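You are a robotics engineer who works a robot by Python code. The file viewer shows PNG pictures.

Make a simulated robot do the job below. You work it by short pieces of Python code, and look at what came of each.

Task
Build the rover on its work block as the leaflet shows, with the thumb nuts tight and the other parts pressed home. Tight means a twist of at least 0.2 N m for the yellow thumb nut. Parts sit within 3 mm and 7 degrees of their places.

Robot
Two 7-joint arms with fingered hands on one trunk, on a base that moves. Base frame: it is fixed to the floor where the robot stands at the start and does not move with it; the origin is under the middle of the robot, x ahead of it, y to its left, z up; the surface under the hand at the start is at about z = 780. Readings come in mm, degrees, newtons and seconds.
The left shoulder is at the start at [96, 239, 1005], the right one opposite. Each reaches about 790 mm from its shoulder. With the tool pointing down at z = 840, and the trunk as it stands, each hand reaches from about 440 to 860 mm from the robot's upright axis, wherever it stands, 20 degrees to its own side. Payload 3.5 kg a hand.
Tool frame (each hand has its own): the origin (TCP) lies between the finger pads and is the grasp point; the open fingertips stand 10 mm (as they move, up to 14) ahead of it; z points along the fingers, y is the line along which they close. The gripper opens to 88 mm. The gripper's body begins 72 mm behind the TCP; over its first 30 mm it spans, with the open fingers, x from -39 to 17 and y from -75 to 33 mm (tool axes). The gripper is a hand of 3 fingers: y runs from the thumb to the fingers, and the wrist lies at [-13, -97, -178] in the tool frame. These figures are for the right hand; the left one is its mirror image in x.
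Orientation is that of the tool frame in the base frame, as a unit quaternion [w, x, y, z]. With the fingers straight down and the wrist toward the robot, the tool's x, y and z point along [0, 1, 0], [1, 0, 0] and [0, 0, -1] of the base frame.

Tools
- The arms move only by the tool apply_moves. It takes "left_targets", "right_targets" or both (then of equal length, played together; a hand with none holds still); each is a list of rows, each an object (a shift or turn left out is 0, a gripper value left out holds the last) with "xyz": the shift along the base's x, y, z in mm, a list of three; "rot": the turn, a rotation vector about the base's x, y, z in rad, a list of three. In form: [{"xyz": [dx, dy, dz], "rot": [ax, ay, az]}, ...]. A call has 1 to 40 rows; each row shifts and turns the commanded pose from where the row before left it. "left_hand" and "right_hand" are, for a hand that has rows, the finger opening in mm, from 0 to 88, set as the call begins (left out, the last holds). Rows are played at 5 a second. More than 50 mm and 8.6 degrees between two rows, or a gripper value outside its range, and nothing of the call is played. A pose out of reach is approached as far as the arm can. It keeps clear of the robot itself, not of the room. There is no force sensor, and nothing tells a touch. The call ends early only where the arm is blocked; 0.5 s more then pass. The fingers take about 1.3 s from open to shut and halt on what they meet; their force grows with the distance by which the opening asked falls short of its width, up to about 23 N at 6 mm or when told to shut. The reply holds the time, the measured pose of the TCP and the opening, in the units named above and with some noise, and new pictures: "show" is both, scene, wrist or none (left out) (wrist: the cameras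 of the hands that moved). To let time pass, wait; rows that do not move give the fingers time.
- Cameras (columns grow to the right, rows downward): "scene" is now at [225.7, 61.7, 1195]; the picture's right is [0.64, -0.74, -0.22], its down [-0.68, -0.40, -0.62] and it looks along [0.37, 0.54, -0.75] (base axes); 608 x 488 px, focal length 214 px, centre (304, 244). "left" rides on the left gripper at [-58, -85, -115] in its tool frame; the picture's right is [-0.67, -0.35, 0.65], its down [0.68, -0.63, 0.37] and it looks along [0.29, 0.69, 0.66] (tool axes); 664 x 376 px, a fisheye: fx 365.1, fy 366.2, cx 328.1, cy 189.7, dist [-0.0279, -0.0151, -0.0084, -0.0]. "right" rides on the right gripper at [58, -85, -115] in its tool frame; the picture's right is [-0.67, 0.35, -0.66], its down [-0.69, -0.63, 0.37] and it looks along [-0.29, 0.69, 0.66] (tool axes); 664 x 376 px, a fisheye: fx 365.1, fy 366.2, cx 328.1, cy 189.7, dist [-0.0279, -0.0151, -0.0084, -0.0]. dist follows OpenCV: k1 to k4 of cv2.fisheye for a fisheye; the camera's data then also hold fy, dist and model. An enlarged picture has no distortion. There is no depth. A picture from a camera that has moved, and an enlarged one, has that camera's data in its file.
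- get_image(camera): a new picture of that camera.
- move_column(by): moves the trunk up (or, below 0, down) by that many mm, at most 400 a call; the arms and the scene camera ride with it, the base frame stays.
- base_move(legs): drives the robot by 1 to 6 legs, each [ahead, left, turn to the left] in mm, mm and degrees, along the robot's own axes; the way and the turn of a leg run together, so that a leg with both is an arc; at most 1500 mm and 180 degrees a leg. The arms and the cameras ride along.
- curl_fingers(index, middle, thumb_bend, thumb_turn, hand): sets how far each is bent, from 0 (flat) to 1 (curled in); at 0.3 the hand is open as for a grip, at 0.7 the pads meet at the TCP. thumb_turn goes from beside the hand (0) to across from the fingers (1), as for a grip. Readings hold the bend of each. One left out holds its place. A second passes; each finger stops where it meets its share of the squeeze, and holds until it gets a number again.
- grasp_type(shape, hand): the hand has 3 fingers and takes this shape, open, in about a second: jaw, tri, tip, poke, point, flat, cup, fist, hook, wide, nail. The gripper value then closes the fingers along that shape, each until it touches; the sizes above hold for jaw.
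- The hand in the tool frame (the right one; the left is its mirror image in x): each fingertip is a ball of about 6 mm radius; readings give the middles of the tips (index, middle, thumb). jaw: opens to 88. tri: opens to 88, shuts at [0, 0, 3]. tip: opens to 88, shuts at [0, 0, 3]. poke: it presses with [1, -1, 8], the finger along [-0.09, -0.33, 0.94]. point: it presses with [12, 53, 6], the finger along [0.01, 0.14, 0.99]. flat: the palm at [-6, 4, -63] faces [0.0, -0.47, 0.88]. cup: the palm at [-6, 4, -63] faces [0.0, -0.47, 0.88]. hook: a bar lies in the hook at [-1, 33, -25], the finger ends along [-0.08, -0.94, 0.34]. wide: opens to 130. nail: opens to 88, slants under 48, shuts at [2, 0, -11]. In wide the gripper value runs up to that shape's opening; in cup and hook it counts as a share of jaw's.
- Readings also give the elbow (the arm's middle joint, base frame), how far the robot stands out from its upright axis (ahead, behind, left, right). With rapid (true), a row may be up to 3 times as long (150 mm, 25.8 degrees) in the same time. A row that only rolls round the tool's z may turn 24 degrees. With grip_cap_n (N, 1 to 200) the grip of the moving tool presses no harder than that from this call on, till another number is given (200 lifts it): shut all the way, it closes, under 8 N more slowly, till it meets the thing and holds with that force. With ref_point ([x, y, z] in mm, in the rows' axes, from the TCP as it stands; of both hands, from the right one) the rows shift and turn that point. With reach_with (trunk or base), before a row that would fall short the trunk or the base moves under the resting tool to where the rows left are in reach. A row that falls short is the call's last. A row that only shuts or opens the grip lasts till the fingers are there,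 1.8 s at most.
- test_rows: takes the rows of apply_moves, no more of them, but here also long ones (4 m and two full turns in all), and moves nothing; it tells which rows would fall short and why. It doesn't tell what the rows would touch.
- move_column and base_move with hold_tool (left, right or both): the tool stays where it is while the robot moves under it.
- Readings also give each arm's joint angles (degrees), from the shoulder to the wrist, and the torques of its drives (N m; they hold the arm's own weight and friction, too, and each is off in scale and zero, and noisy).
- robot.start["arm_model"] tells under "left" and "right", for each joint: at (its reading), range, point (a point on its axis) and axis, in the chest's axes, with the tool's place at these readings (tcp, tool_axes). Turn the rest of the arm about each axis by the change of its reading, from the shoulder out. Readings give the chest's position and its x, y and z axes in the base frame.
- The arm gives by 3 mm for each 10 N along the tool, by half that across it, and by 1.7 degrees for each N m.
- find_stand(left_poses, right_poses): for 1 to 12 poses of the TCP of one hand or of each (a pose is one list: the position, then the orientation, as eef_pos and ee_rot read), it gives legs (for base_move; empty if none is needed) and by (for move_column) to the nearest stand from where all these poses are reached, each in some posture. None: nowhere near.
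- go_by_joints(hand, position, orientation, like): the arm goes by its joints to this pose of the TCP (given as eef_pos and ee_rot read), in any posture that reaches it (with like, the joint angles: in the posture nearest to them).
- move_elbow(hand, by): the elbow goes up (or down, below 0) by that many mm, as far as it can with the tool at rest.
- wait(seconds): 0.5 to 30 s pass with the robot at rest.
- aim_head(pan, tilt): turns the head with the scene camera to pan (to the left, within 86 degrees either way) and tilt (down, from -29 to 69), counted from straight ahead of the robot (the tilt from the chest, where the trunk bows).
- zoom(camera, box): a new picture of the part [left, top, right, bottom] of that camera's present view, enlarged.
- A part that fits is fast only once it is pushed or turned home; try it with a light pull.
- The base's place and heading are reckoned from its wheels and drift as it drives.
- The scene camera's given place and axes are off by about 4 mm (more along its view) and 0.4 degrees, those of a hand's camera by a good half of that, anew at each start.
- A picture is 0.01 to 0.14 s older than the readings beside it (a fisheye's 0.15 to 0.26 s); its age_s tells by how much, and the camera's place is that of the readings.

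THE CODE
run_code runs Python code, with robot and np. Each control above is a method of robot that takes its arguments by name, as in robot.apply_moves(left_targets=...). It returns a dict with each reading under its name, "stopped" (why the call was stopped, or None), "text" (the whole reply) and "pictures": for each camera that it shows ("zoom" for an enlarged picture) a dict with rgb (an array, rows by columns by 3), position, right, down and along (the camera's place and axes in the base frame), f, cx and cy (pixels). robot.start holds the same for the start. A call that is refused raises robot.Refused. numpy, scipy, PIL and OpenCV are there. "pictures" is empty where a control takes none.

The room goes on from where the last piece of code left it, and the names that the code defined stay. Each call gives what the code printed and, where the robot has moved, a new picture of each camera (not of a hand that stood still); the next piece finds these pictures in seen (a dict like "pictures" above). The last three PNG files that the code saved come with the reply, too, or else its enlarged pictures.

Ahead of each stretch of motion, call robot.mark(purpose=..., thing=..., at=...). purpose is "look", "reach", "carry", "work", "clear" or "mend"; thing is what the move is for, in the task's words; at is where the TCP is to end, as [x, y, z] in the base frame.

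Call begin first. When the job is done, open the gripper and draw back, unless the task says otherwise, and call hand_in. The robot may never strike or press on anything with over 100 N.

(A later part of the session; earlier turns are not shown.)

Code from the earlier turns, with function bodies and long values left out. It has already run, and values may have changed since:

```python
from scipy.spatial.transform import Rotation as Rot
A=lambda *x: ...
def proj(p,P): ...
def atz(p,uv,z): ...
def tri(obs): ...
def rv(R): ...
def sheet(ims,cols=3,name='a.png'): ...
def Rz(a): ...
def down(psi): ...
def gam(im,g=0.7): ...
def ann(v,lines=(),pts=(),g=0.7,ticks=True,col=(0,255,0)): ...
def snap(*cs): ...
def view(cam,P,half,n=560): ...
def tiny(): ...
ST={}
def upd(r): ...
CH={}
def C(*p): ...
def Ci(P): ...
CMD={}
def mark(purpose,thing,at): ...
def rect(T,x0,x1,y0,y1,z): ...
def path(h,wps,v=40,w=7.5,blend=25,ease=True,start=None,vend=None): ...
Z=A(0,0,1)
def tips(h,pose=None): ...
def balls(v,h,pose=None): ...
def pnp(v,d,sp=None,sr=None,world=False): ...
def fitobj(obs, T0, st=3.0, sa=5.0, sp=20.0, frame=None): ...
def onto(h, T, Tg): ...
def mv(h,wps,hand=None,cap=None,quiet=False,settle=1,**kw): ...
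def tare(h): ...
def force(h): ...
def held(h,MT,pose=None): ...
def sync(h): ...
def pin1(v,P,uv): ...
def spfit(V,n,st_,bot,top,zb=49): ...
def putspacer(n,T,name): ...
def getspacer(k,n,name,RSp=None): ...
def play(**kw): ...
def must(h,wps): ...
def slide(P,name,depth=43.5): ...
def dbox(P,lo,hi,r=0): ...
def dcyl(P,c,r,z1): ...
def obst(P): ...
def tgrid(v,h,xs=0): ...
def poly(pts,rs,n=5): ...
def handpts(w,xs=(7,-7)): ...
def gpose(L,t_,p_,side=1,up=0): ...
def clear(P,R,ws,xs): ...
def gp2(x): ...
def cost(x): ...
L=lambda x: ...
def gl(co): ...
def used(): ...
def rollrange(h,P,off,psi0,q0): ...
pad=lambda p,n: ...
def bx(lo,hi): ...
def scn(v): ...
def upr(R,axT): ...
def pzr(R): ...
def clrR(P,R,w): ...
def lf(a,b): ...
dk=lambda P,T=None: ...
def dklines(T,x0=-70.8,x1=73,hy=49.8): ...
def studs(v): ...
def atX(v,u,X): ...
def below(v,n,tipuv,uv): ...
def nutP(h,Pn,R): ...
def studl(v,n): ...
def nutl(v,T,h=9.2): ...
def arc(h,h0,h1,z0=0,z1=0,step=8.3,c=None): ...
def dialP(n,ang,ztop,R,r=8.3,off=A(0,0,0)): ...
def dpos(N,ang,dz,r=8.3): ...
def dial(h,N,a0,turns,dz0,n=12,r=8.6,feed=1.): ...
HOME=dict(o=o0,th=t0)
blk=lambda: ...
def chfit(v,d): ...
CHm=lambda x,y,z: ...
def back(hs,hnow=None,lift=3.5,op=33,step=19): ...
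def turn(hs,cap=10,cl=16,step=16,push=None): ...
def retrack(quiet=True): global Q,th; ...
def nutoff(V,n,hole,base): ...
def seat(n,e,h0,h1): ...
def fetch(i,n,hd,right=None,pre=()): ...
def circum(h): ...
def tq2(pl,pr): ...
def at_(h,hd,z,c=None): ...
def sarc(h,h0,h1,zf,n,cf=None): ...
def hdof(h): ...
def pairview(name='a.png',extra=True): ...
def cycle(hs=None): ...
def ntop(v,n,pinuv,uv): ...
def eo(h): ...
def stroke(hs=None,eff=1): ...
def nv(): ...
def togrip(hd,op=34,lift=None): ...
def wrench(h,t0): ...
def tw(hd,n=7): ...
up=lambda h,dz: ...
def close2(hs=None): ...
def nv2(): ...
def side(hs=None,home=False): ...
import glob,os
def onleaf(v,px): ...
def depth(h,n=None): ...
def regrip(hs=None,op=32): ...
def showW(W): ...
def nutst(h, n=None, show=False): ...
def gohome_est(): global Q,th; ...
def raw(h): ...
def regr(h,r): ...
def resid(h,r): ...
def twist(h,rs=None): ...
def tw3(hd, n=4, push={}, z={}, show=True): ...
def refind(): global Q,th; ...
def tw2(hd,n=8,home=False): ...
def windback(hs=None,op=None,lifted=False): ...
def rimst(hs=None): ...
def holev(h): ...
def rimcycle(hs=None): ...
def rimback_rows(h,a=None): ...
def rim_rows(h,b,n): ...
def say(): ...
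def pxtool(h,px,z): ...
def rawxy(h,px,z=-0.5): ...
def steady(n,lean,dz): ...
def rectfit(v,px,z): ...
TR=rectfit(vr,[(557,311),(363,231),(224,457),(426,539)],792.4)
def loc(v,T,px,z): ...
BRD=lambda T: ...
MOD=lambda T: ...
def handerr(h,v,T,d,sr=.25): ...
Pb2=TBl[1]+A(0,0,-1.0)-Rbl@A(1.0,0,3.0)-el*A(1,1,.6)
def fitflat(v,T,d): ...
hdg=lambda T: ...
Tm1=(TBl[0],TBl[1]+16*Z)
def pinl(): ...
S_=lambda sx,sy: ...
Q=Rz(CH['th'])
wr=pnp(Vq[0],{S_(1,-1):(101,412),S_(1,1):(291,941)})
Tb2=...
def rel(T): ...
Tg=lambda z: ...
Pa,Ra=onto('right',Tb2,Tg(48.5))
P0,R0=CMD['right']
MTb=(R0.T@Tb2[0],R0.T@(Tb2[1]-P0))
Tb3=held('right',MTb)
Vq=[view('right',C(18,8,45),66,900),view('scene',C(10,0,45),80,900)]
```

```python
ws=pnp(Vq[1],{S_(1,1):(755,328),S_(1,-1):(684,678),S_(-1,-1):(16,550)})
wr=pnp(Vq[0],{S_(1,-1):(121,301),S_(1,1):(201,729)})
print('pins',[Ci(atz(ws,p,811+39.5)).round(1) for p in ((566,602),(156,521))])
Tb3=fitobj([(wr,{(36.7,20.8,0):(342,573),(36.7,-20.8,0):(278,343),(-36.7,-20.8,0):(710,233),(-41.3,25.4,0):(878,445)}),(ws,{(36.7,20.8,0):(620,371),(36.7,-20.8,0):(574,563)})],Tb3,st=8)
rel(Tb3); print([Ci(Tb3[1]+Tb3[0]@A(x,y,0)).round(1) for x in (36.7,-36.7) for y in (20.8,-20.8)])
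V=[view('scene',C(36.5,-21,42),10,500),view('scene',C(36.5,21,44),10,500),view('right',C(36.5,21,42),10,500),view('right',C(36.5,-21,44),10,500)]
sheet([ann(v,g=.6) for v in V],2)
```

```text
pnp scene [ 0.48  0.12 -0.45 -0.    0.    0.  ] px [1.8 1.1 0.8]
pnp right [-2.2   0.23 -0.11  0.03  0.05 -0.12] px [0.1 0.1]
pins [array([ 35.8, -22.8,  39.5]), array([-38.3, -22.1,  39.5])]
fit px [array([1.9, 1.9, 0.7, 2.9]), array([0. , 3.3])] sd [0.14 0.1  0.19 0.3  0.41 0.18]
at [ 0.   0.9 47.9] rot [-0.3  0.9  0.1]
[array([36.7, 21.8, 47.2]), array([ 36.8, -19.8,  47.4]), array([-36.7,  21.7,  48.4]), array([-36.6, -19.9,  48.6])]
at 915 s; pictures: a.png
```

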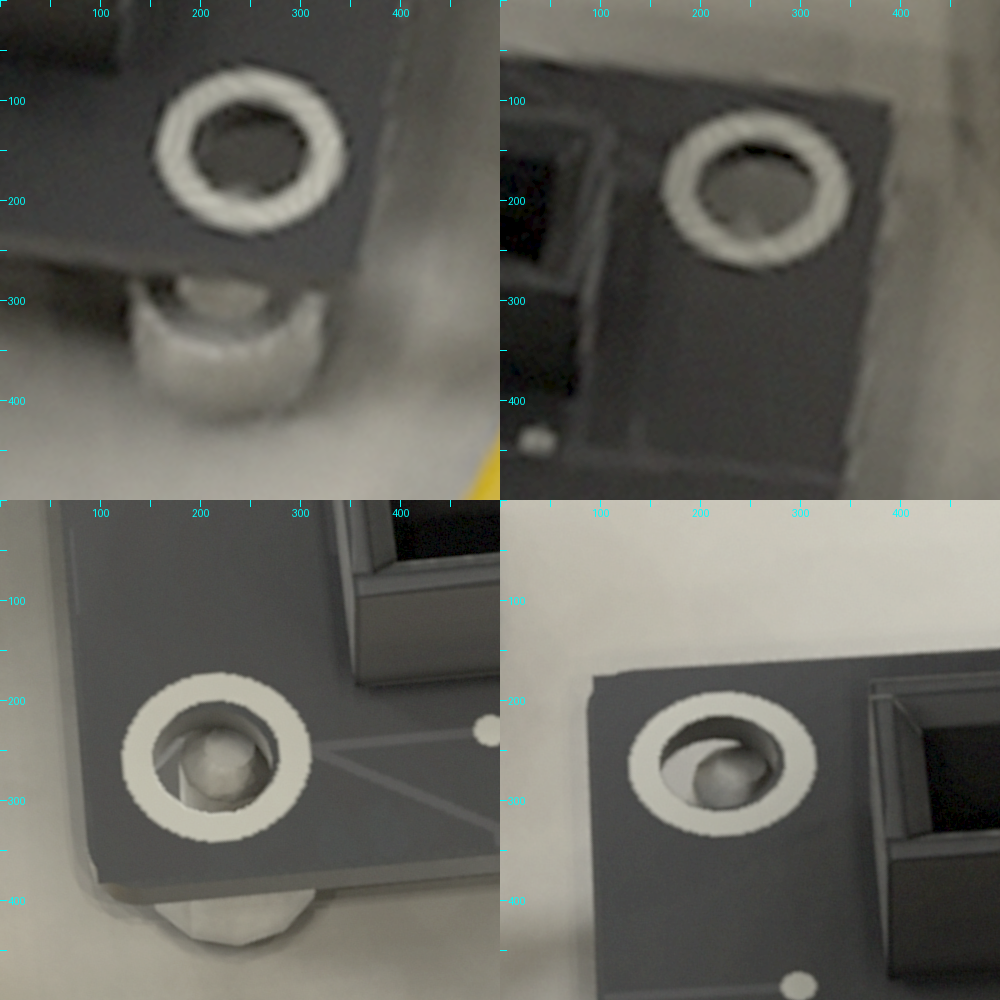

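```python
Tg=lambda z:(Q,C(-0.3,-0.6,z))
Pa,Ra=onto('right',Tb3,Tg(47.7)); tare('right')
play(right=[(Pa+Q@A(0,-.3,0),Ra),(Pa,Ra),(Pa-1.5*Z,Ra),(Pa-3.2*Z,Ra),(Pa-5*Z,Ra),(Pa-6.5*Z,Ra),(Pa-6.5*Z,Ra)],quiet=True); force('right'); snap()
V=[view('scene',C(36.5,-21,42),10,400),view('scene',C(36.5,21,44),10,400),view('right',C(36.5,21,42),10,400),view('right',C(36.5,-21,44),10,400),view('right',C(-36.5,-21,44),10,400),view('right',C(-36.5,21,42),14,400)]
sheet([ann(v,g=.6) for v in V],3)
```

```text
push(chassis axes) [-0.2 -2.3 -4. ] moved [-1.29 -1.06 -5.99] asked [-0.5  -1.57 -6.93] tips [[5.4, 19.9, 3.2], [-8.9, 20.8, 2.1], [-1.1, -21.9, 2.0]]
at 917 s; pictures: scene, right, a.png
```

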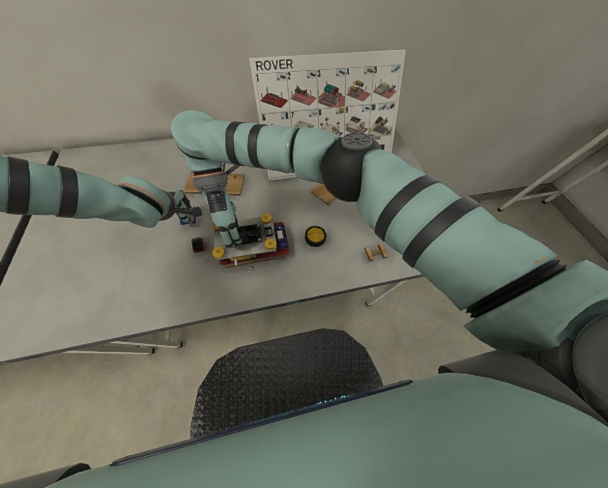

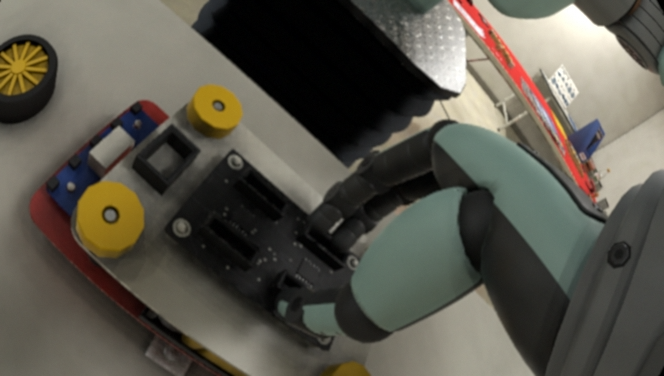

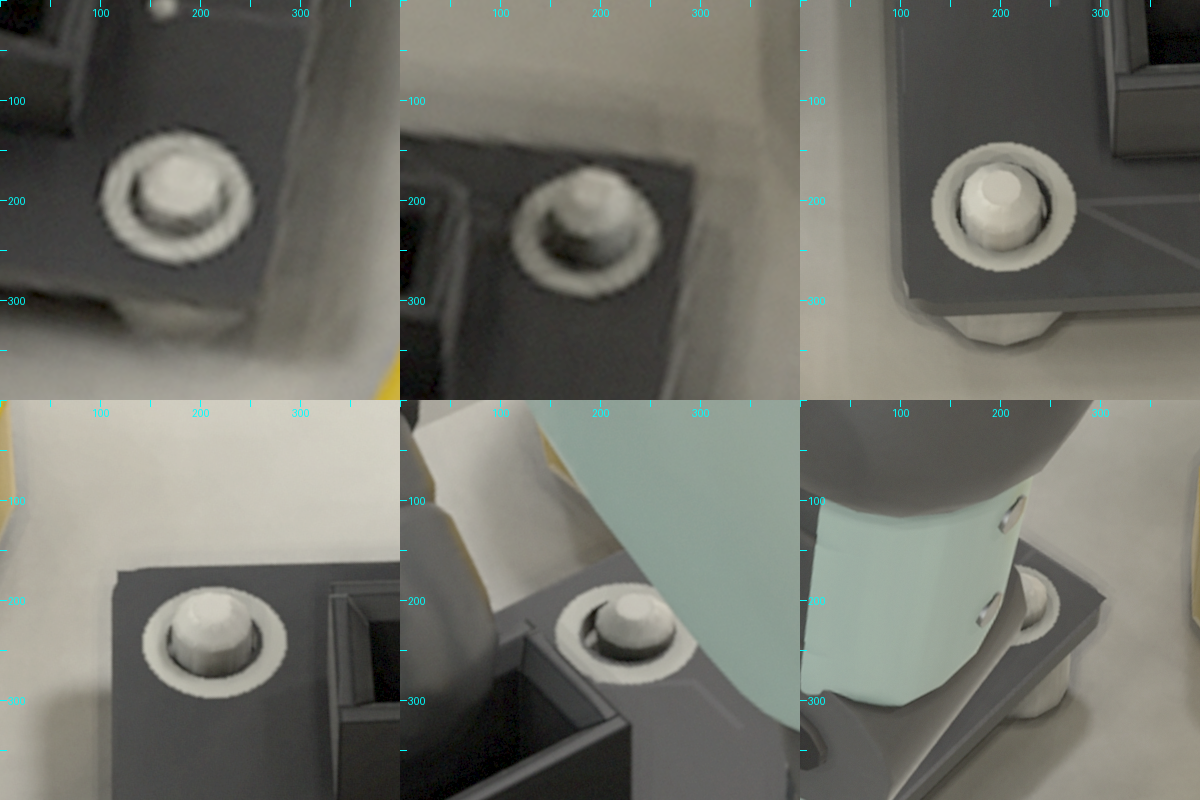

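```python
mark('work','main board',CMD['right'][0]-3*Z); P,R=CMD['right']; P=P+Q@A(0,.7,0)
play(right=[(P-z_*Z,R) for z_ in (1.5,3.2,5,6.5,7,7)],quiet=True); force('right'); snap(); retrack()
V=[view('scene',C(36.5,-21,42),10,400),view('scene',C(36.5,21,44),10,400),view('right',C(36.5,21,42),10,400),view('right',C(36.5,-21,44),10,400),view('right',C(-36.5,-21,44),10,400),view('right',C(-36.5,21,42),14,400)]
sheet([ann(v,g=.6) for v in V],3)
```

```text
push(chassis axes) [ -1.2  -0.9 -18.9] moved [-1.24  0.24 -7.51] asked [ -0.5   -0.87 -13.93] tips [[4.8, 20.7, 3.4], [-9.6, 20.0, 2.8], [0.2, -22.2, 0.9]]
  vs home [-2.3  5.6] -0.59 57
at 918 s; pictures: scene, a.png
```

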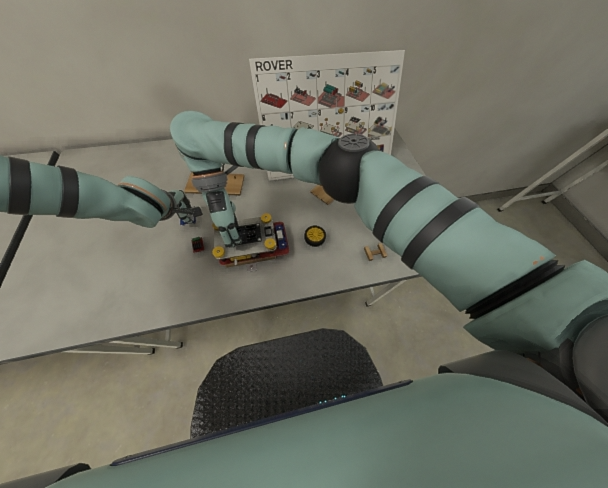

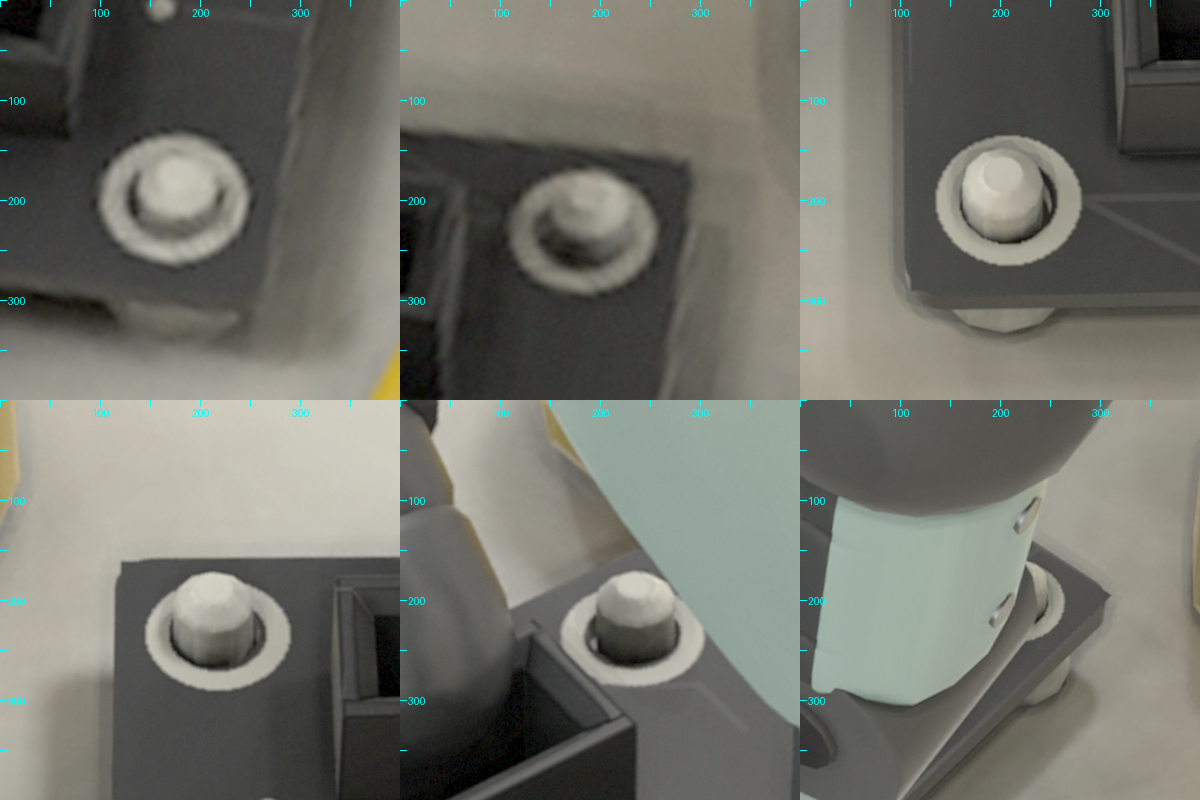

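```python
sync('right'); P,R=CMD['right']; mark('clear','main board',C(135,55,80))
play(right=[(P+4*Z,R),(P+7*Z,R)],quiet=True)
play(right=[(P+7.5*Z,R),(P+13*Z,R),(P+26*Z,R)],rh=42,cap=200,quiet=True); sync('right'); sync('left')
MTm=(CMD['left'][1].T@Tm1[0],CMD['left'][1].T@(Tm1[1]-0.7*Z-CMD['left'][0]))
Tm1=held('left',MTm); Pa,Ra=onto('left',Tm1,(Q,C(19,-0.6,67))); Pl,Rl=CMD['left']
pr=path('right',[(C(10,0,90),R),(C(135,55,80),down(HOME['th']+185))],v=42,w=8,blend=25)
pl=path('left',[(A(*Pl[:2],Pa[2]+12),Rl),(Pa+Q@A(-60,10,16),Ra),(Pa+10*Z,Ra),(Pa,Ra)],v=36,w=7,blend=25,vend=5)
t=tq2(pl,pr); print(len(pl),len(pr),t); assert t.startswith('every'); mark('carry','blue module',Pa)
play(left=pl+[pl[-1]]*2,right=pr,quiet=True); say(); snap(); retrack(); Tm2=held('left',MTm)
Vm=[view(c,C(19,0,54),34,560) for c in ('left','scene','right')]
def SOC(T): return [l for x0,x1 in ((6.8,31.6),(-29.3,-4.6)) for y0,y1 in ((10.3,17.4),(-17.4,-10.3)) for l in rect(T,x0,x1,y0,y1,6)]
TBf=(Q,C(-.3,-.6,41.3))
sheet([ann(v,MOD(Tm2)+[(l,(255,0,255)) for l in SOC(TBf)],g=.55) for v in Vm],3)
```

```text
sync right [ 0.34 -0.08 -0.54] read [-1.07  1.19  7.14]
sync right [-0.36  0.04  0.87] read [-0.42  0.55 -0.03]
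sync left [ 0.78 -0.48 -0.01] read [-0.07  0.79 -0.3 ]
22 15 every row is in reach
left F [-0.1 -0.4 -0.9] Mz -0.01 [[-5.0, 11.0, 2.7], [8.6, 13.0, 3.7], [0.4, -12.9, 2.1]]
right F [ 0.2  0.  -0.7] Mz 0.03 [[6.1, 25.7, 3.7], [-10.1, 27.5, 3.4], [-1.2, -27.2, 2.2]]
  vs home [-2.6  6.1] -0.79 56
at 926 s; pictures: scene, right, left, a.png
```

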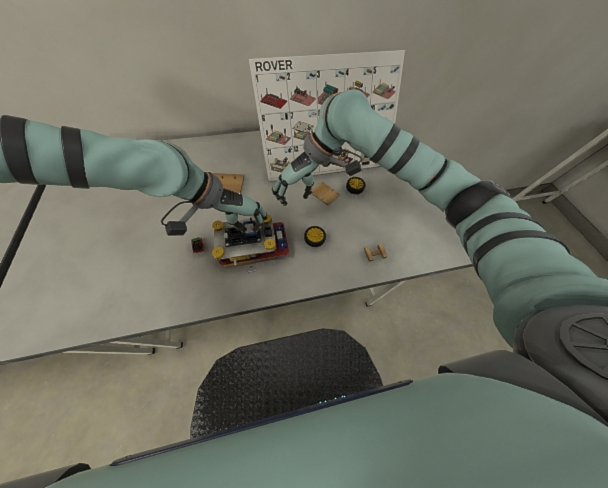

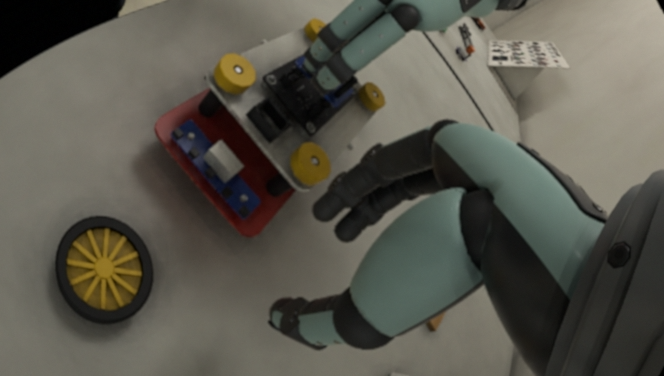

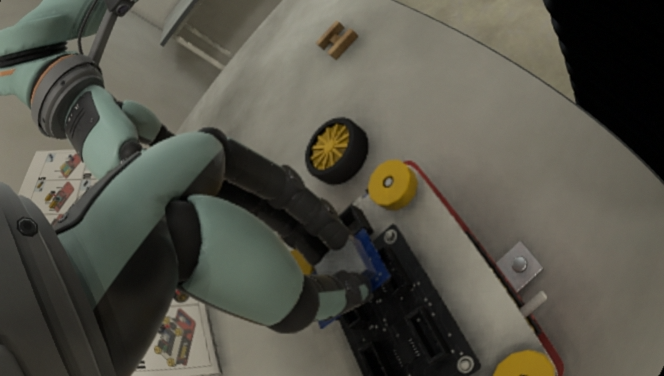

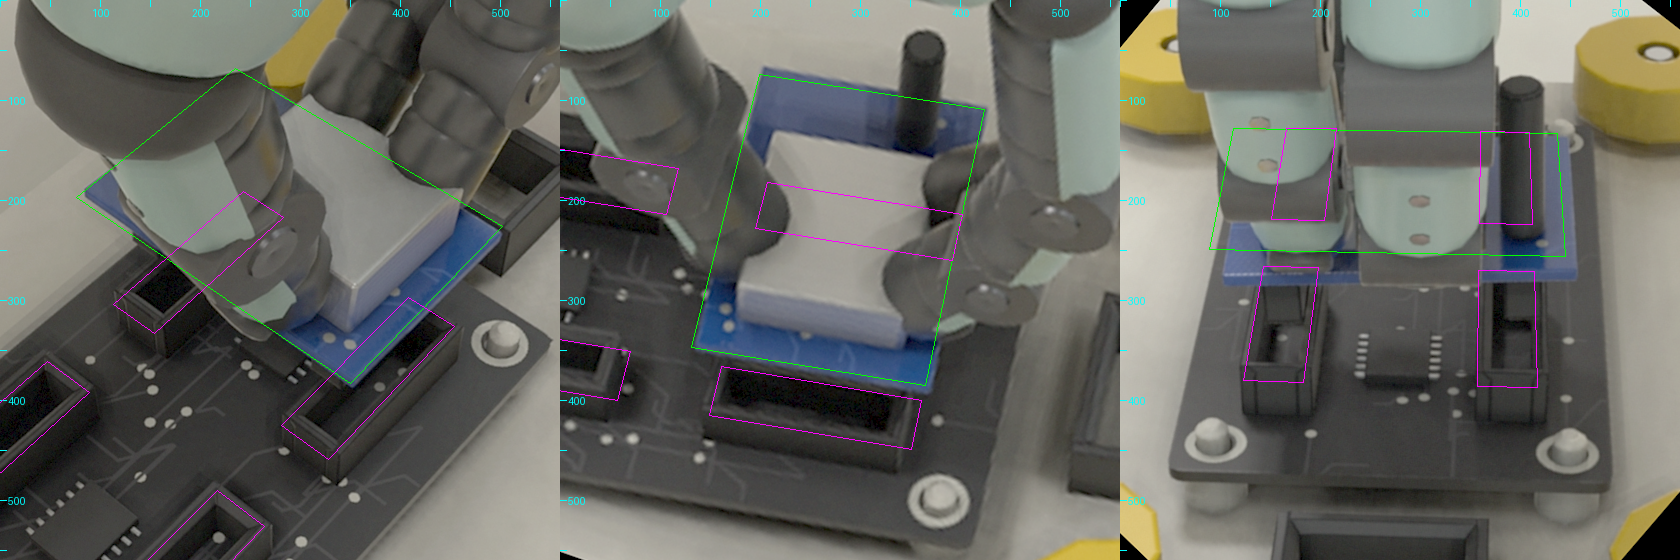

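```python
Bp=lambda x,y,z=0:(x-.3,y-.6,41.3+z)
ws=pnp(Vm[1],{Bp(36.7,-20.8):(379,502)}); wl=pnp(Vm[0],{Bp(36.7,-20.8):(499,344)}); wr=pnp(Vm[2],{Bp(36.7,-20.8):(95,443),Bp(36.7,20.8):(447,454)})
for nm,obs in (('FR rear-out',[(ws,(148,414)),(wl,(335,457))]),('FR rear-in',[(ws,(161,365)),(wl,(283,425))]),('FR front-out',[(ws,(347,447)),(wl,(459,332)),(wr,(121,370))])):
    X,r_=tri(obs); print(nm,Ci(X).round(1),r_)
print([Ci(atz(wr,p,811+47.3)).round(1) for p in ((121,370),(193,371),(358,374),(428,376))],[Ci(atz(wl,p,811+47.3)).round(1) for p in ((114,298),(163,331),(283,425),(335,457),(459,332))])
Tm2=fitobj([(ws,{(-13.9,-20,0):(133,347),(13.9,-20,0):(371,388),(-13.9,20,0):(203,67),(13.9,20,0):(428,107)}),(wl,{(-13.9,-20,0):(353,382),(13.9,-20,0):(501,229),(-13.9,20,0):(84,189)}),(wr,{(13.9,-20,0):(103,275),(13.9,20,0):(456,270)})],Tm2,st=8)
rel(Tm2); print([((t-Tm2[1])@Tm2[0]).round(1) for t in tips('left')],ST['left_gripper_width']); tiny()
```

```text
pnp scene [ 0.05 -0.4  -0.08 -0.07 -0.   -0.04] px [0.1]
pnp left [ 0.24  0.36 -0.07  0.02 -0.01  0.02] px [0.]
pnp right [ 0.08 -0.44  0.06  0.05 -0.21  0.18] px [0.5 0.5]
FR rear-out [  7.2 -17.7  46.6] [0. 0.]
FR rear-in [ 7.2 -9.8 45.5] [0.04 0.04]
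FR front-out [ 31.1 -18.5  47.8] [0.72 0.59 0.4 ]
[array([ 29.7, -18.8,  47.3]), array([ 29.5, -10.2,  47.3]), array([29.2,  9.5, 47.3]), array([29.3, 17.8, 47.3])] [array([ 6.9, 17.9, 47.3]), array([ 7.2,  9.7, 47.3]), array([  6.3, -10.5,  47.3]), array([  6.9, -17.9,  47.3]), array([ 30.7, -18.4,  47.3])]
fit px [array([3.1, 1.4, 0.6, 0.9]), array([0.6, 2.7, 1.4]), array([1.6, 1.5])] sd [0.08 0.07 0.11 0.43 0.31 0.18]
at [20.5  0.2 65.4] rot [2.3 1.6 0.2]
[array([ 10. , -12.2,   5. ]), array([12.1,  1.3,  3.5]), array([-13.9,  -6.8,   4.7])] 13.3
at 926 s; pictures: a.png
```

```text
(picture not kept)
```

```python
Pa,Ra=onto('left',Tm2,(Q,C(18.7,-.25,59.6))); P0,R0=CMD['left']; MTm=(R0.T@Tm2[0],R0.T@(Tm2[1]-P0))
mv('left',[(Pa+1.5*Z,Ra),(Pa,Ra)],v=5,w=2,vend=2,settle=2,quiet=True); snap(); Tm3=held('left',MTm); print(ST['left_gripper_width'])
Vm=[view(c,C(19,0,52),34,560) for c in ('left','scene','right')]
sheet([ann(v,MOD(Tm3),g=.5) for v in Vm],3)
```

```text
12.7
at 927 s; pictures: scene, left, a.png
```

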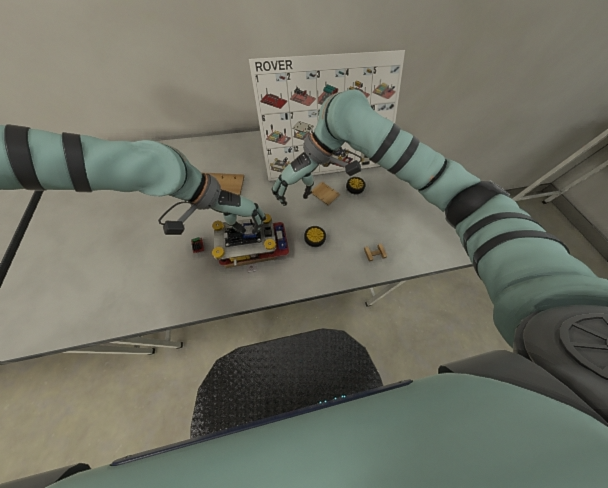

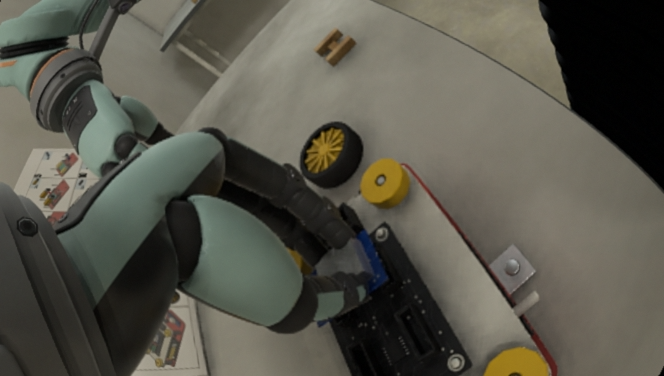

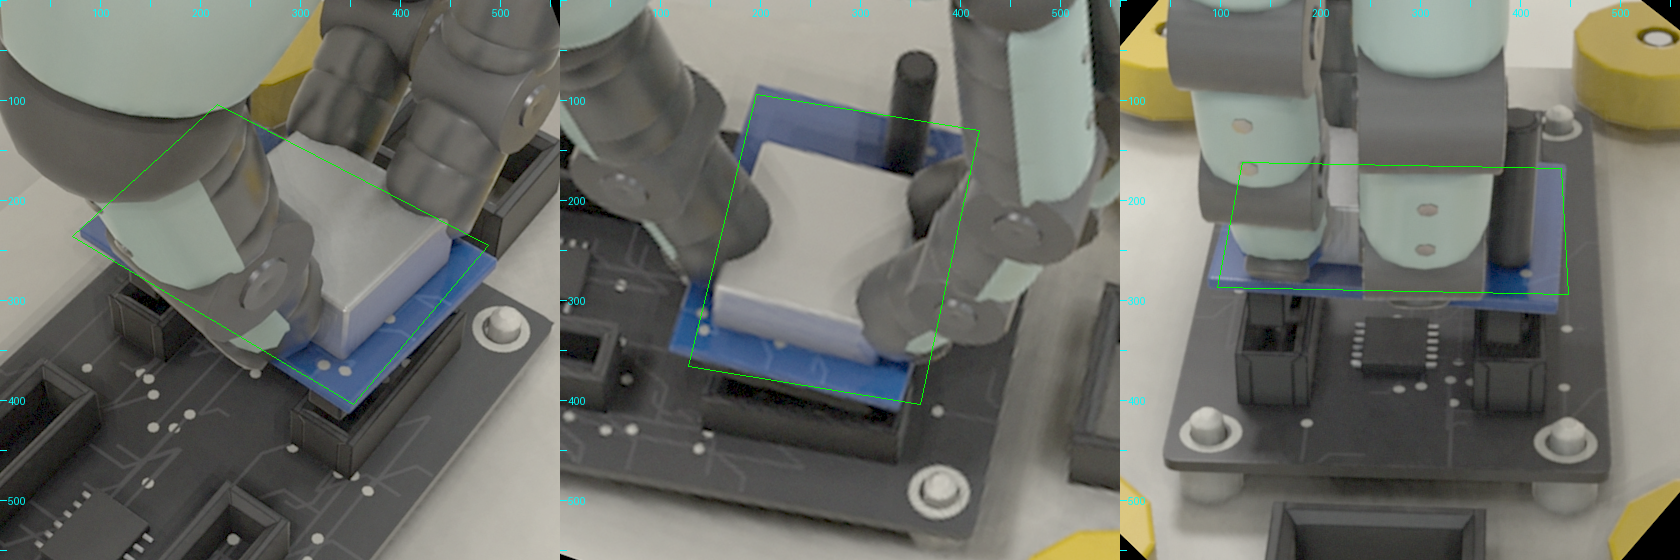

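```python
ws=pnp(Vm[1],{Bp(36.7,-20.8):(379,492)}); wl=pnp(Vm[0],{Bp(36.7,-20.8):(501,330)}); wr=pnp(Vm[2],{Bp(36.7,-20.8):(91,433),Bp(36.7,20.8):(446,443)})
Tm3=fitobj([(ws,{(-13.9,-20,0):(110,349),(13.9,-20,0):(343,408),(-13.9,20,0):(198,84)}),(wl,{(-13.9,-20,0):(344,410),(13.9,-20,0):(496,262),(-13.9,20,0):(80,231)}),(wr,{(13.9,-20,0):(88,280),(13.9,20,0):(438,308),(-13.9,20,0):(445,164)})],Tm3,st=8)
rel(Tm3); print([((t-Tm3[1])@Tm3[0]).round(1) for t in tips('left')]); print([Ci(Tm3[1]+Tm3[0]@A(x,y,-11)).round(1) for x in (10,-10) for y in (13.85,-13.85)])
V=[view('right',C(28,-14,50),10,500),view('right',C(28,14,50),10,500),view('left',C(12,-14,49),10,500)]
sheet([ann(v,g=.4) for v in V],3)
```

```text
pnp scene [ 0.01 -0.45 -0.12 -0.08  0.01 -0.04] px [0.2]
pnp left [ 0.74  0.21  0.26  0.   -0.04  0.03] px [0.]
pnp right [-0.04  0.4  -0.32  0.05 -0.15  0.11] px [0.4 0.4]
fit px [array([0.8, 4.7, 0.4]), array([5.7, 2.1, 0.8]), array([1.8, 2.3, 3.9])] sd [0.07 0.08 0.09 0.37 0.34 0.17]
at [18.5 -0.5 59.9] rot [-0.8  3.6 -3.4]
[array([ 10.6, -13. ,   4.7]), array([12.6,  3.9,  4.2]), array([-12.7,  -7.4,   2.9])]
[array([28.6, 12.6, 48.1]), array([ 27. , -15.1,  48.5]), array([ 8.7, 13.8, 49.3]), array([  7.1, -13.9,  49.8])]
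at 927 s; pictures: a.png
```

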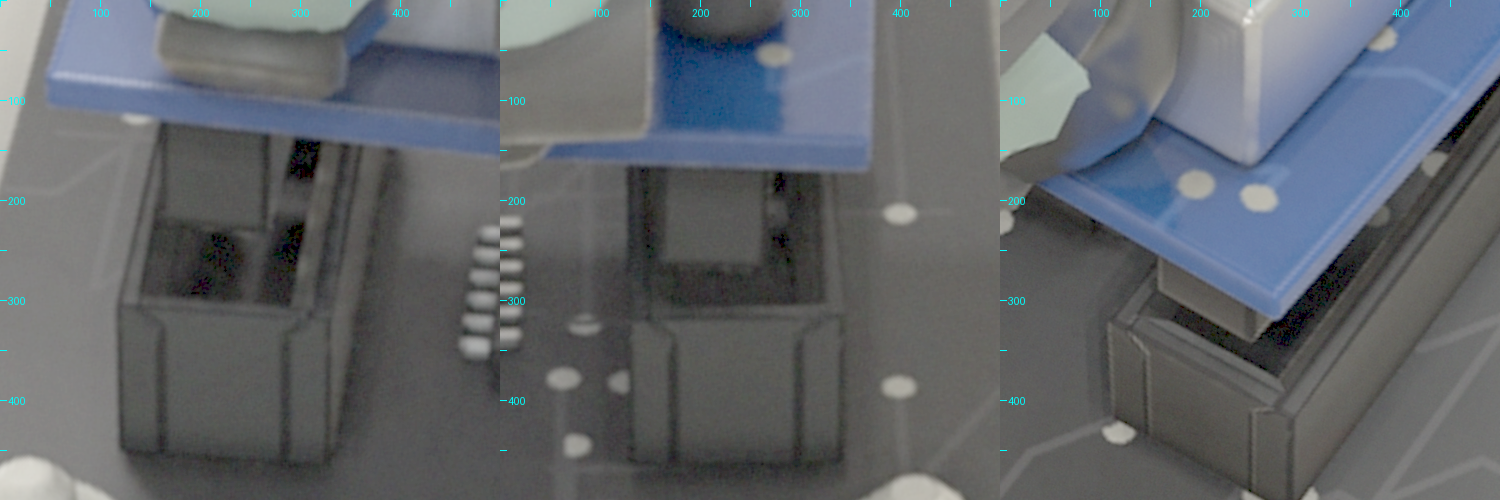

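```python
Pa,Ra=onto('left',Tm3,(Q,C(18.7,-.1,59.8))); P0,R0=CMD['left']; tare('left'); mark('work','blue module',Pa-8*Z)
Rh=Rot.from_rotvec(.6*rv(Ra@R0.T)).as_matrix()@R0
play(left=[((P0+Pa)/2,Rh),(Pa,Ra),(Pa-1.5*Z,Ra),(Pa-3.5*Z,Ra),(Pa-5.5*Z,Ra),(Pa-7*Z,Ra),(Pa-7*Z,Ra)],quiet=True); force('left'); snap()
Vm=[view(c,C(19,0,50),34,560) for c in ('left','scene','right')]
sheet([ann(v,MOD((Q,C(18.7,-.2,52.3))),g=.5) for v in Vm],3)
```

```text
push(chassis axes) [-0.3 -1.6 -1.3] moved [-0.42  0.02 -7.87] asked [ 0.15  0.27 -7.27] tips [[-6.6, 10.9, 3.2], [8.7, 14.4, 2.9], [-0.1, -12.1, 1.8]]
at 929 s; pictures: scene, left, a.png
```

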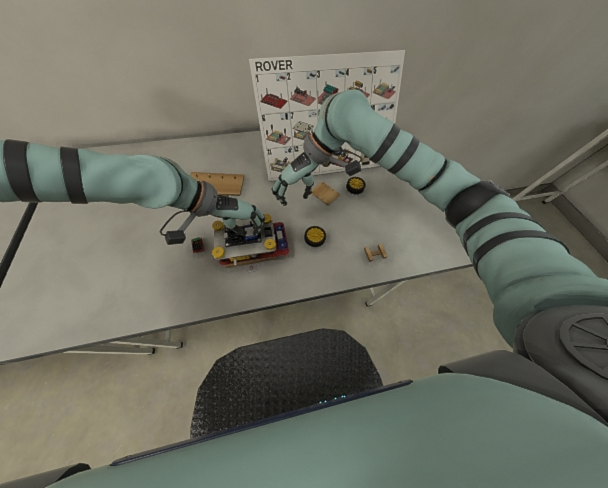

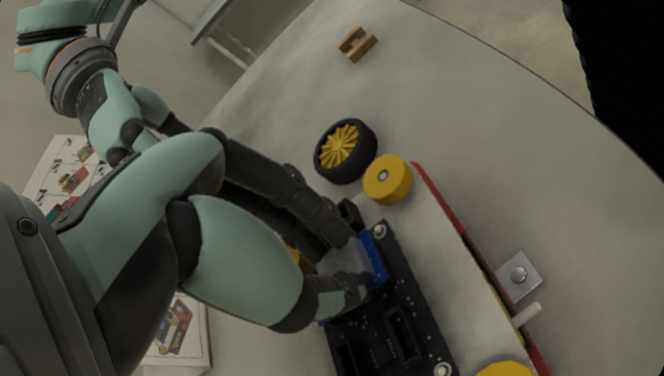

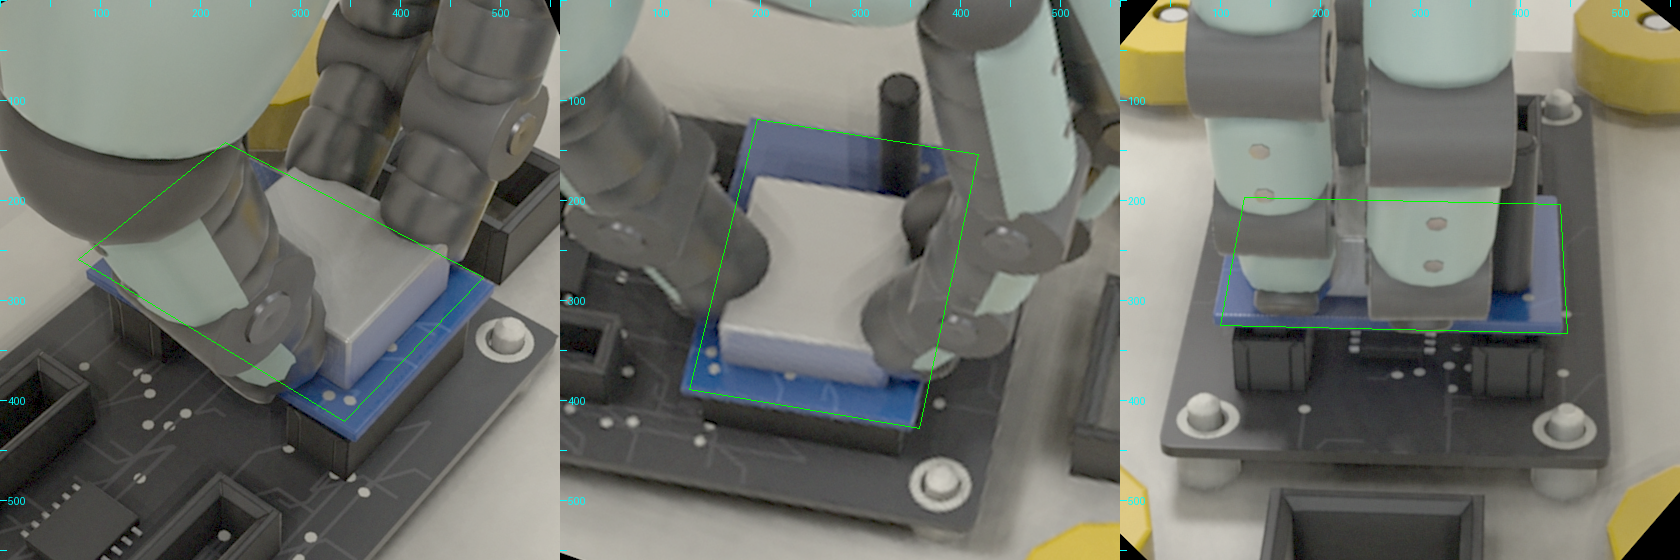

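```python
P,R=CMD['left']; P=P+Q@A(0,.5,0)
play(left=[(P-z_*Z,R) for z_ in (1.5,3.5,5.5,7.2,8,8)],quiet=True); force('left'); snap()
Vm=[view(c,C(19,0,50),34,560) for c in ('left','scene','right')]
sheet([ann(v,MOD((Q,C(18.7,-.2,52.3))),g=.5) for v in Vm],3)
```

```text
push(chassis axes) [  3.    1.1 -19.2] moved [-1.   -1.53 -9.83] asked [  0.15   0.77 -15.27] tips [[-6.3, 12.1, 3.4], [8.7, 14.4, 2.9], [0.0, -11.8, 2.2]]
at 930 s; pictures: scene, a.png
```

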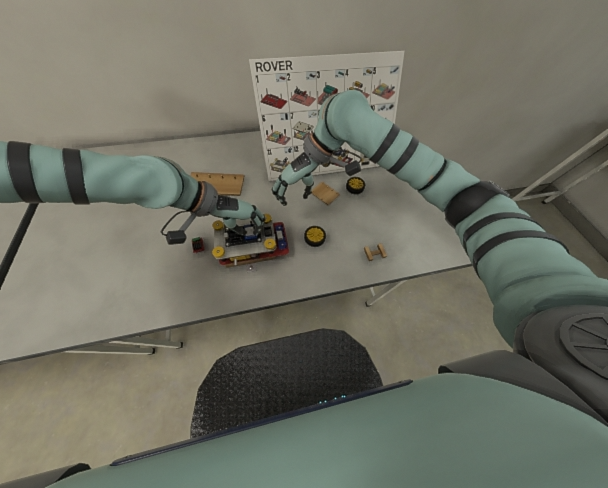

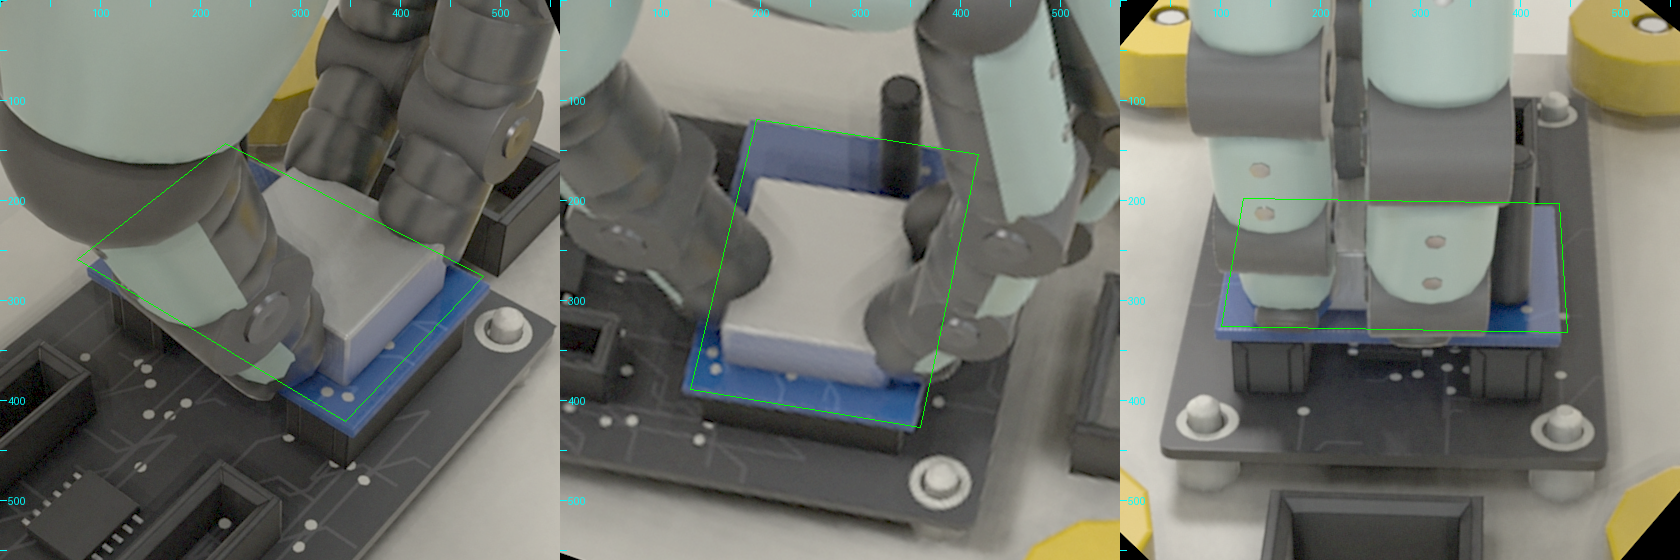

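```python
wr=pnp(Vm[2],{Bp(36.7,-20.8):(87,421),Bp(36.7,20.8):(442,431)}); ws=pnp(Vm[1],{Bp(36.7,-20.8):(380,482)})
print([Ci(tri(o_)[0]).round(1) for o_ in ([(wr,(96,333)),(ws,(357,428))],)])
sync('left'); P,R=CMD['left']; mark('clear','blue module',P+35*Z)
play(left=[(P+4*Z,R),(P+7*Z,R)],quiet=True)
play(left=[(P+7.5*Z,R),(P+12*Z,R),(P+24*Z,R)],lh=30,quiet=True); sync('left')
Rrd=down(hdg(TR)+90); Rrd=Rrd@Rot.from_euler('x',-3,degrees=True).as_matrix(); print('finger side higher by',(Rrd@A(0,42,0))[2])
Prd=TR[1]+TR[0]@A(0,-1.8,0)-Rrd@A(1.5,0,0); Prd[2]=Pb2[2]+0.8
pl=path('left',[(C(5,-3,92),R),(C(-100,10,85),down(HOME['th']-60)),(Prd+60*Z,Rrd),(Prd+24*Z,Rrd)],v=42,w=8,blend=25,vend=6); must('left',pl+[(Prd,Rrd)])
mark('reach','red module',Prd); play(left=pl+[pl[-1]]*2,lh=46,quiet=True); snap()
Vr_=[view('left',TR[1],36,560),view('scene',TR[1],36,560),view('scene',C(0,0,50),60,560)]
sheet([ann(v,MOD(TR)+[(l,(255,0,255)) for l in balls(v,'left')],g=.6) for v in Vr_[:2]]+[gam(Vr_[2]['rgb'],.6)],3)
```

```text
pnp right [ 0.58 -0.01  0.26  0.1  -0.25  0.16] px [0.6 0.6]
pnp scene [-0.04 -0.47 -0.15 -0.08  0.02 -0.04] px [0.2]
[array([ 33.2, -20.4,  51.6])]
sync left [-0.06  0.11  0.7 ] read [-0.17 -0.62  6.97]
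sync left [-0.3   0.14 -0.36] read [-0.57 -0.86 -0.17]
finger side higher by 2.198110162203641
at 937 s; pictures: scene, left, a.png
```

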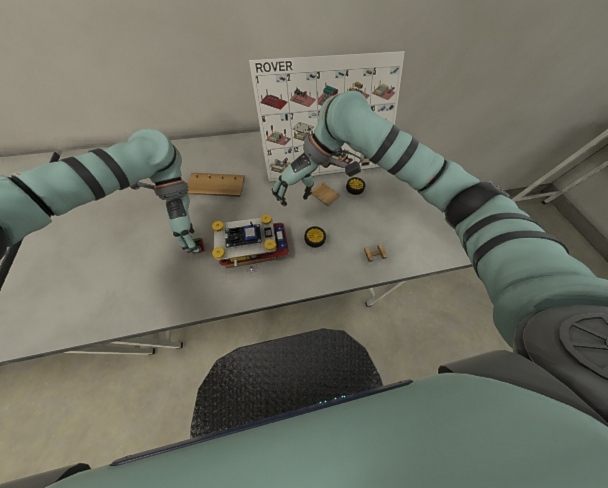

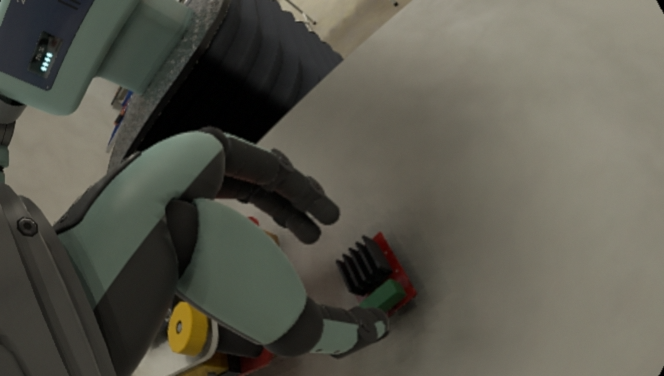

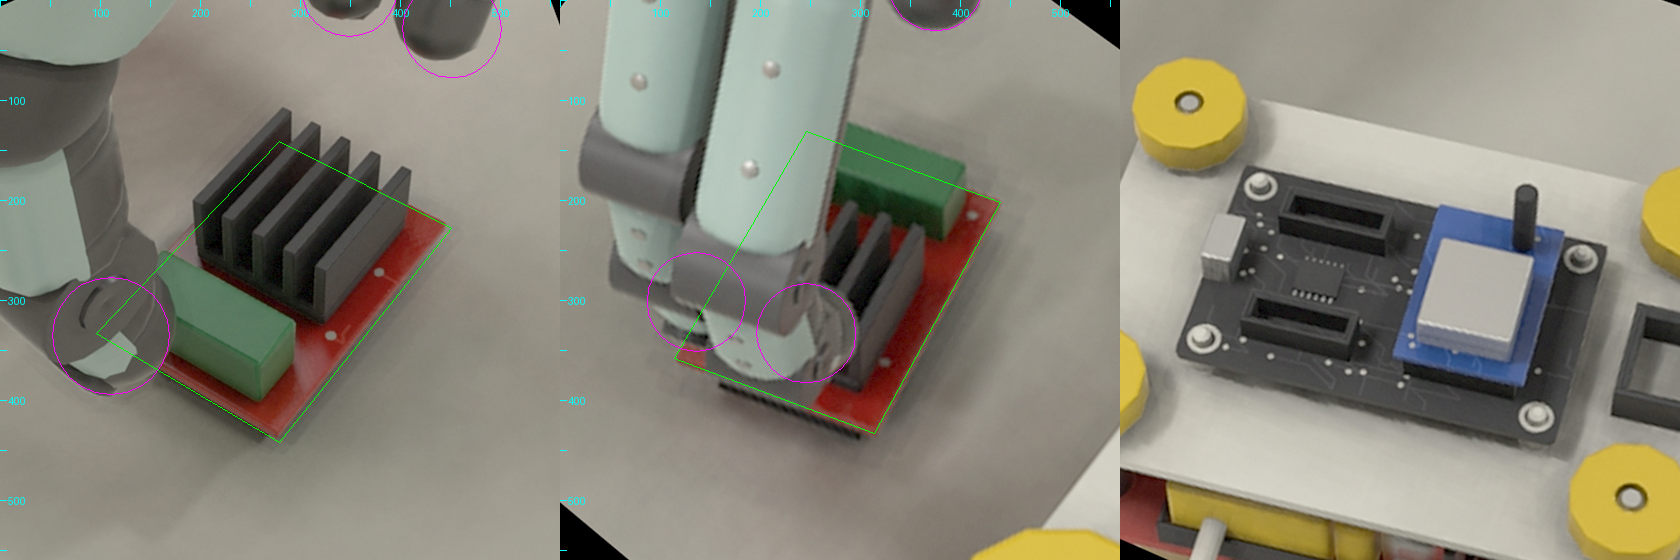

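```python
def near(v,T,pxs,cands=[(x,y,0) for x in (-13.9,13.9) for y in (-20,20)]):
    U=proj(v,A(cands)@T[0].T+T[1]); return {cands[int(np.argmin(np.linalg.norm(U-A(p),axis=1)))]:p for p in pxs}
el=handerr('left',Vr_[0],TR,near(Vr_[0],TR,[(277,434),(446,222)]))
Pq=Prd-el*A(.8,.8,.3)
mv('left',[(Pq,Rrd)],v=10,vend=3,quiet=True); say()
play(left=[CMD['left']],lh=24,cap=12,quiet=True); upd(robot.wait(seconds=.5)); say(); print(ST['left_gripper_width'])
mark('carry','red module',C(-17,0,66))
play(left=[up('left',z_) for z_ in (1.5,5,11,18,22,22,22)],quiet=True); print(ST['left_gripper_width']); snap(); Tr1=(TR[0],TR[1]+22*Z)
Vr_=[view('left',Tr1[1],36,560),view('scene',Tr1[1],36,560)]
sheet([ann(v,MOD(Tr1),g=.6) for v in Vr_],3)
```

```text
left err [-0.6 -0.2 -0.3] of which reading [-1.  -2.1 -1.2] rot [ 0.03 -0.04 -0.16] px [0.4 0.5]
left F [-0.1 -0.3 -0.9] Mz -0.00 [[-5.2, 29.0, 3.1], [9.0, 27.9, 2.8], [0.7, -29.8, 1.4]]
right F [-0.   0.2 -0.3] Mz 0.04 [[6.1, 25.7, 3.7], [-10.1, 27.5, 3.4], [-1.2, -27.2, 2.2]]
left F [ 0.1 -0.1  3.5] Mz 0.02 [[-5.3, 21.4, 3.0], [8.5, 21.7, 3.0], [-0.3, -23.6, 2.2]]
right F [-0.1  0.4  0.1] Mz 0.02 [[6.1, 25.7, 3.7], [-10.1, 27.5, 3.4], [-1.2, -27.2, 2.2]]
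31.9
28.1
at 941 s; pictures: scene, left, a.png
```

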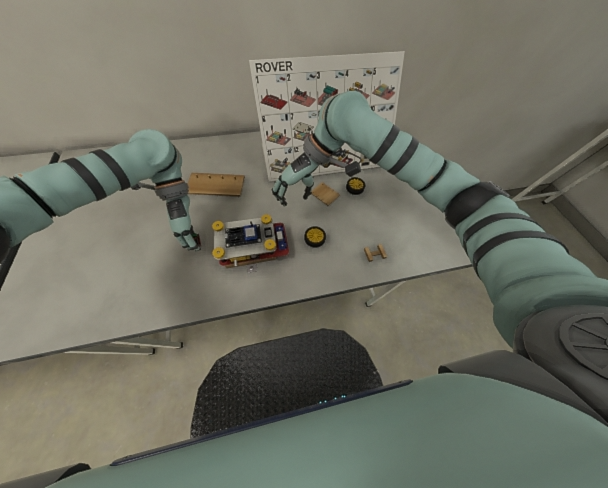

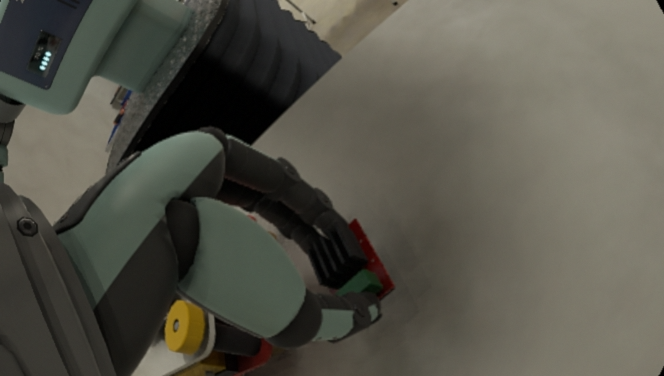

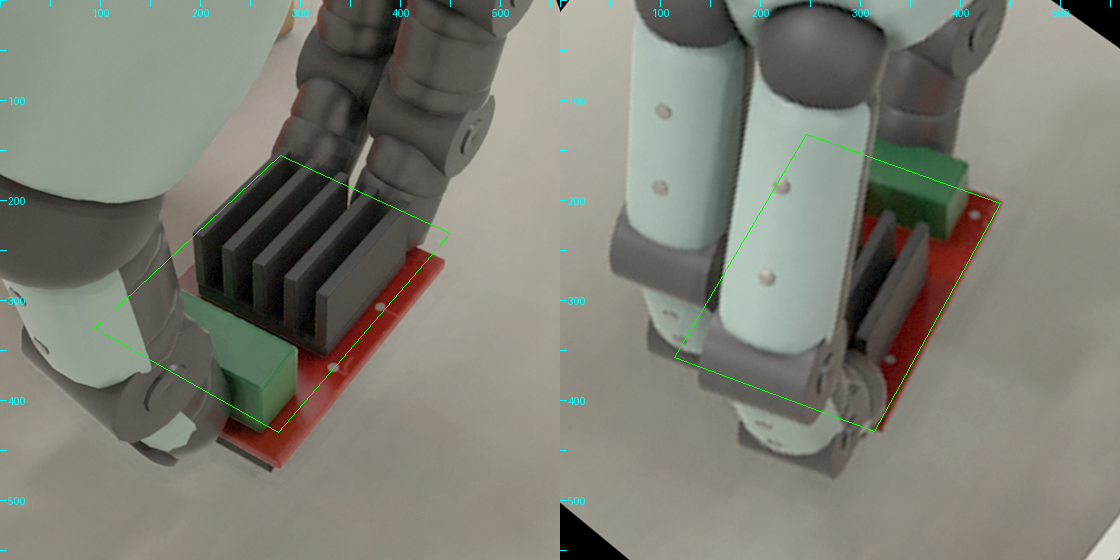

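```python
P0,R0=CMD['left']; Tr1=(TR[0],TR[1]+21.5*Z); MTr=(R0.T@Tr1[0],R0.T@(Tr1[1]-P0))
Pa,Ra=onto('left',Tr1,(Q,C(-17.5,-.2,63))); Rmid=Rz(86)@R0
pl=path('left',[(P0+45*Z,Rz(20)@R0),(C(-95,10,85),Rz(100)@R0),(Pa+Q@A(-10,0,16),Ra),(Pa,Ra)],v=36,w=8.4,blend=25,vend=4); must('left',pl+[(Pa-18*Z,Ra)]); print(len(pl))
play(left=pl+[pl[-1]]*2,cap=9,quiet=True); say(); print(ST['left_gripper_width']); snap(); Tr2=held('left',MTr)
Vm=[view(c,C(-17,0,54),36,560) for c in ('left','scene','right')]
sheet([ann(v,MOD(Tr2)+[(l,(255,0,255)) for l in SOC(TBf)],g=.55) for v in Vm],3)
```

```text
26
left F [ 0.4  0.  -0.6] Mz 0.02 [[-4.5, 19.4, 3.0], [9.3, 18.8, 3.4], [-0.8, -21.6, 1.7]]
right F [ 0.1  0.3 -0.4] Mz 0.02 [[6.1, 25.7, 3.7], [-10.1, 27.5, 3.4], [-1.2, -27.2, 2.2]]
27.9
at 947 s; pictures: scene, left, a.png
```

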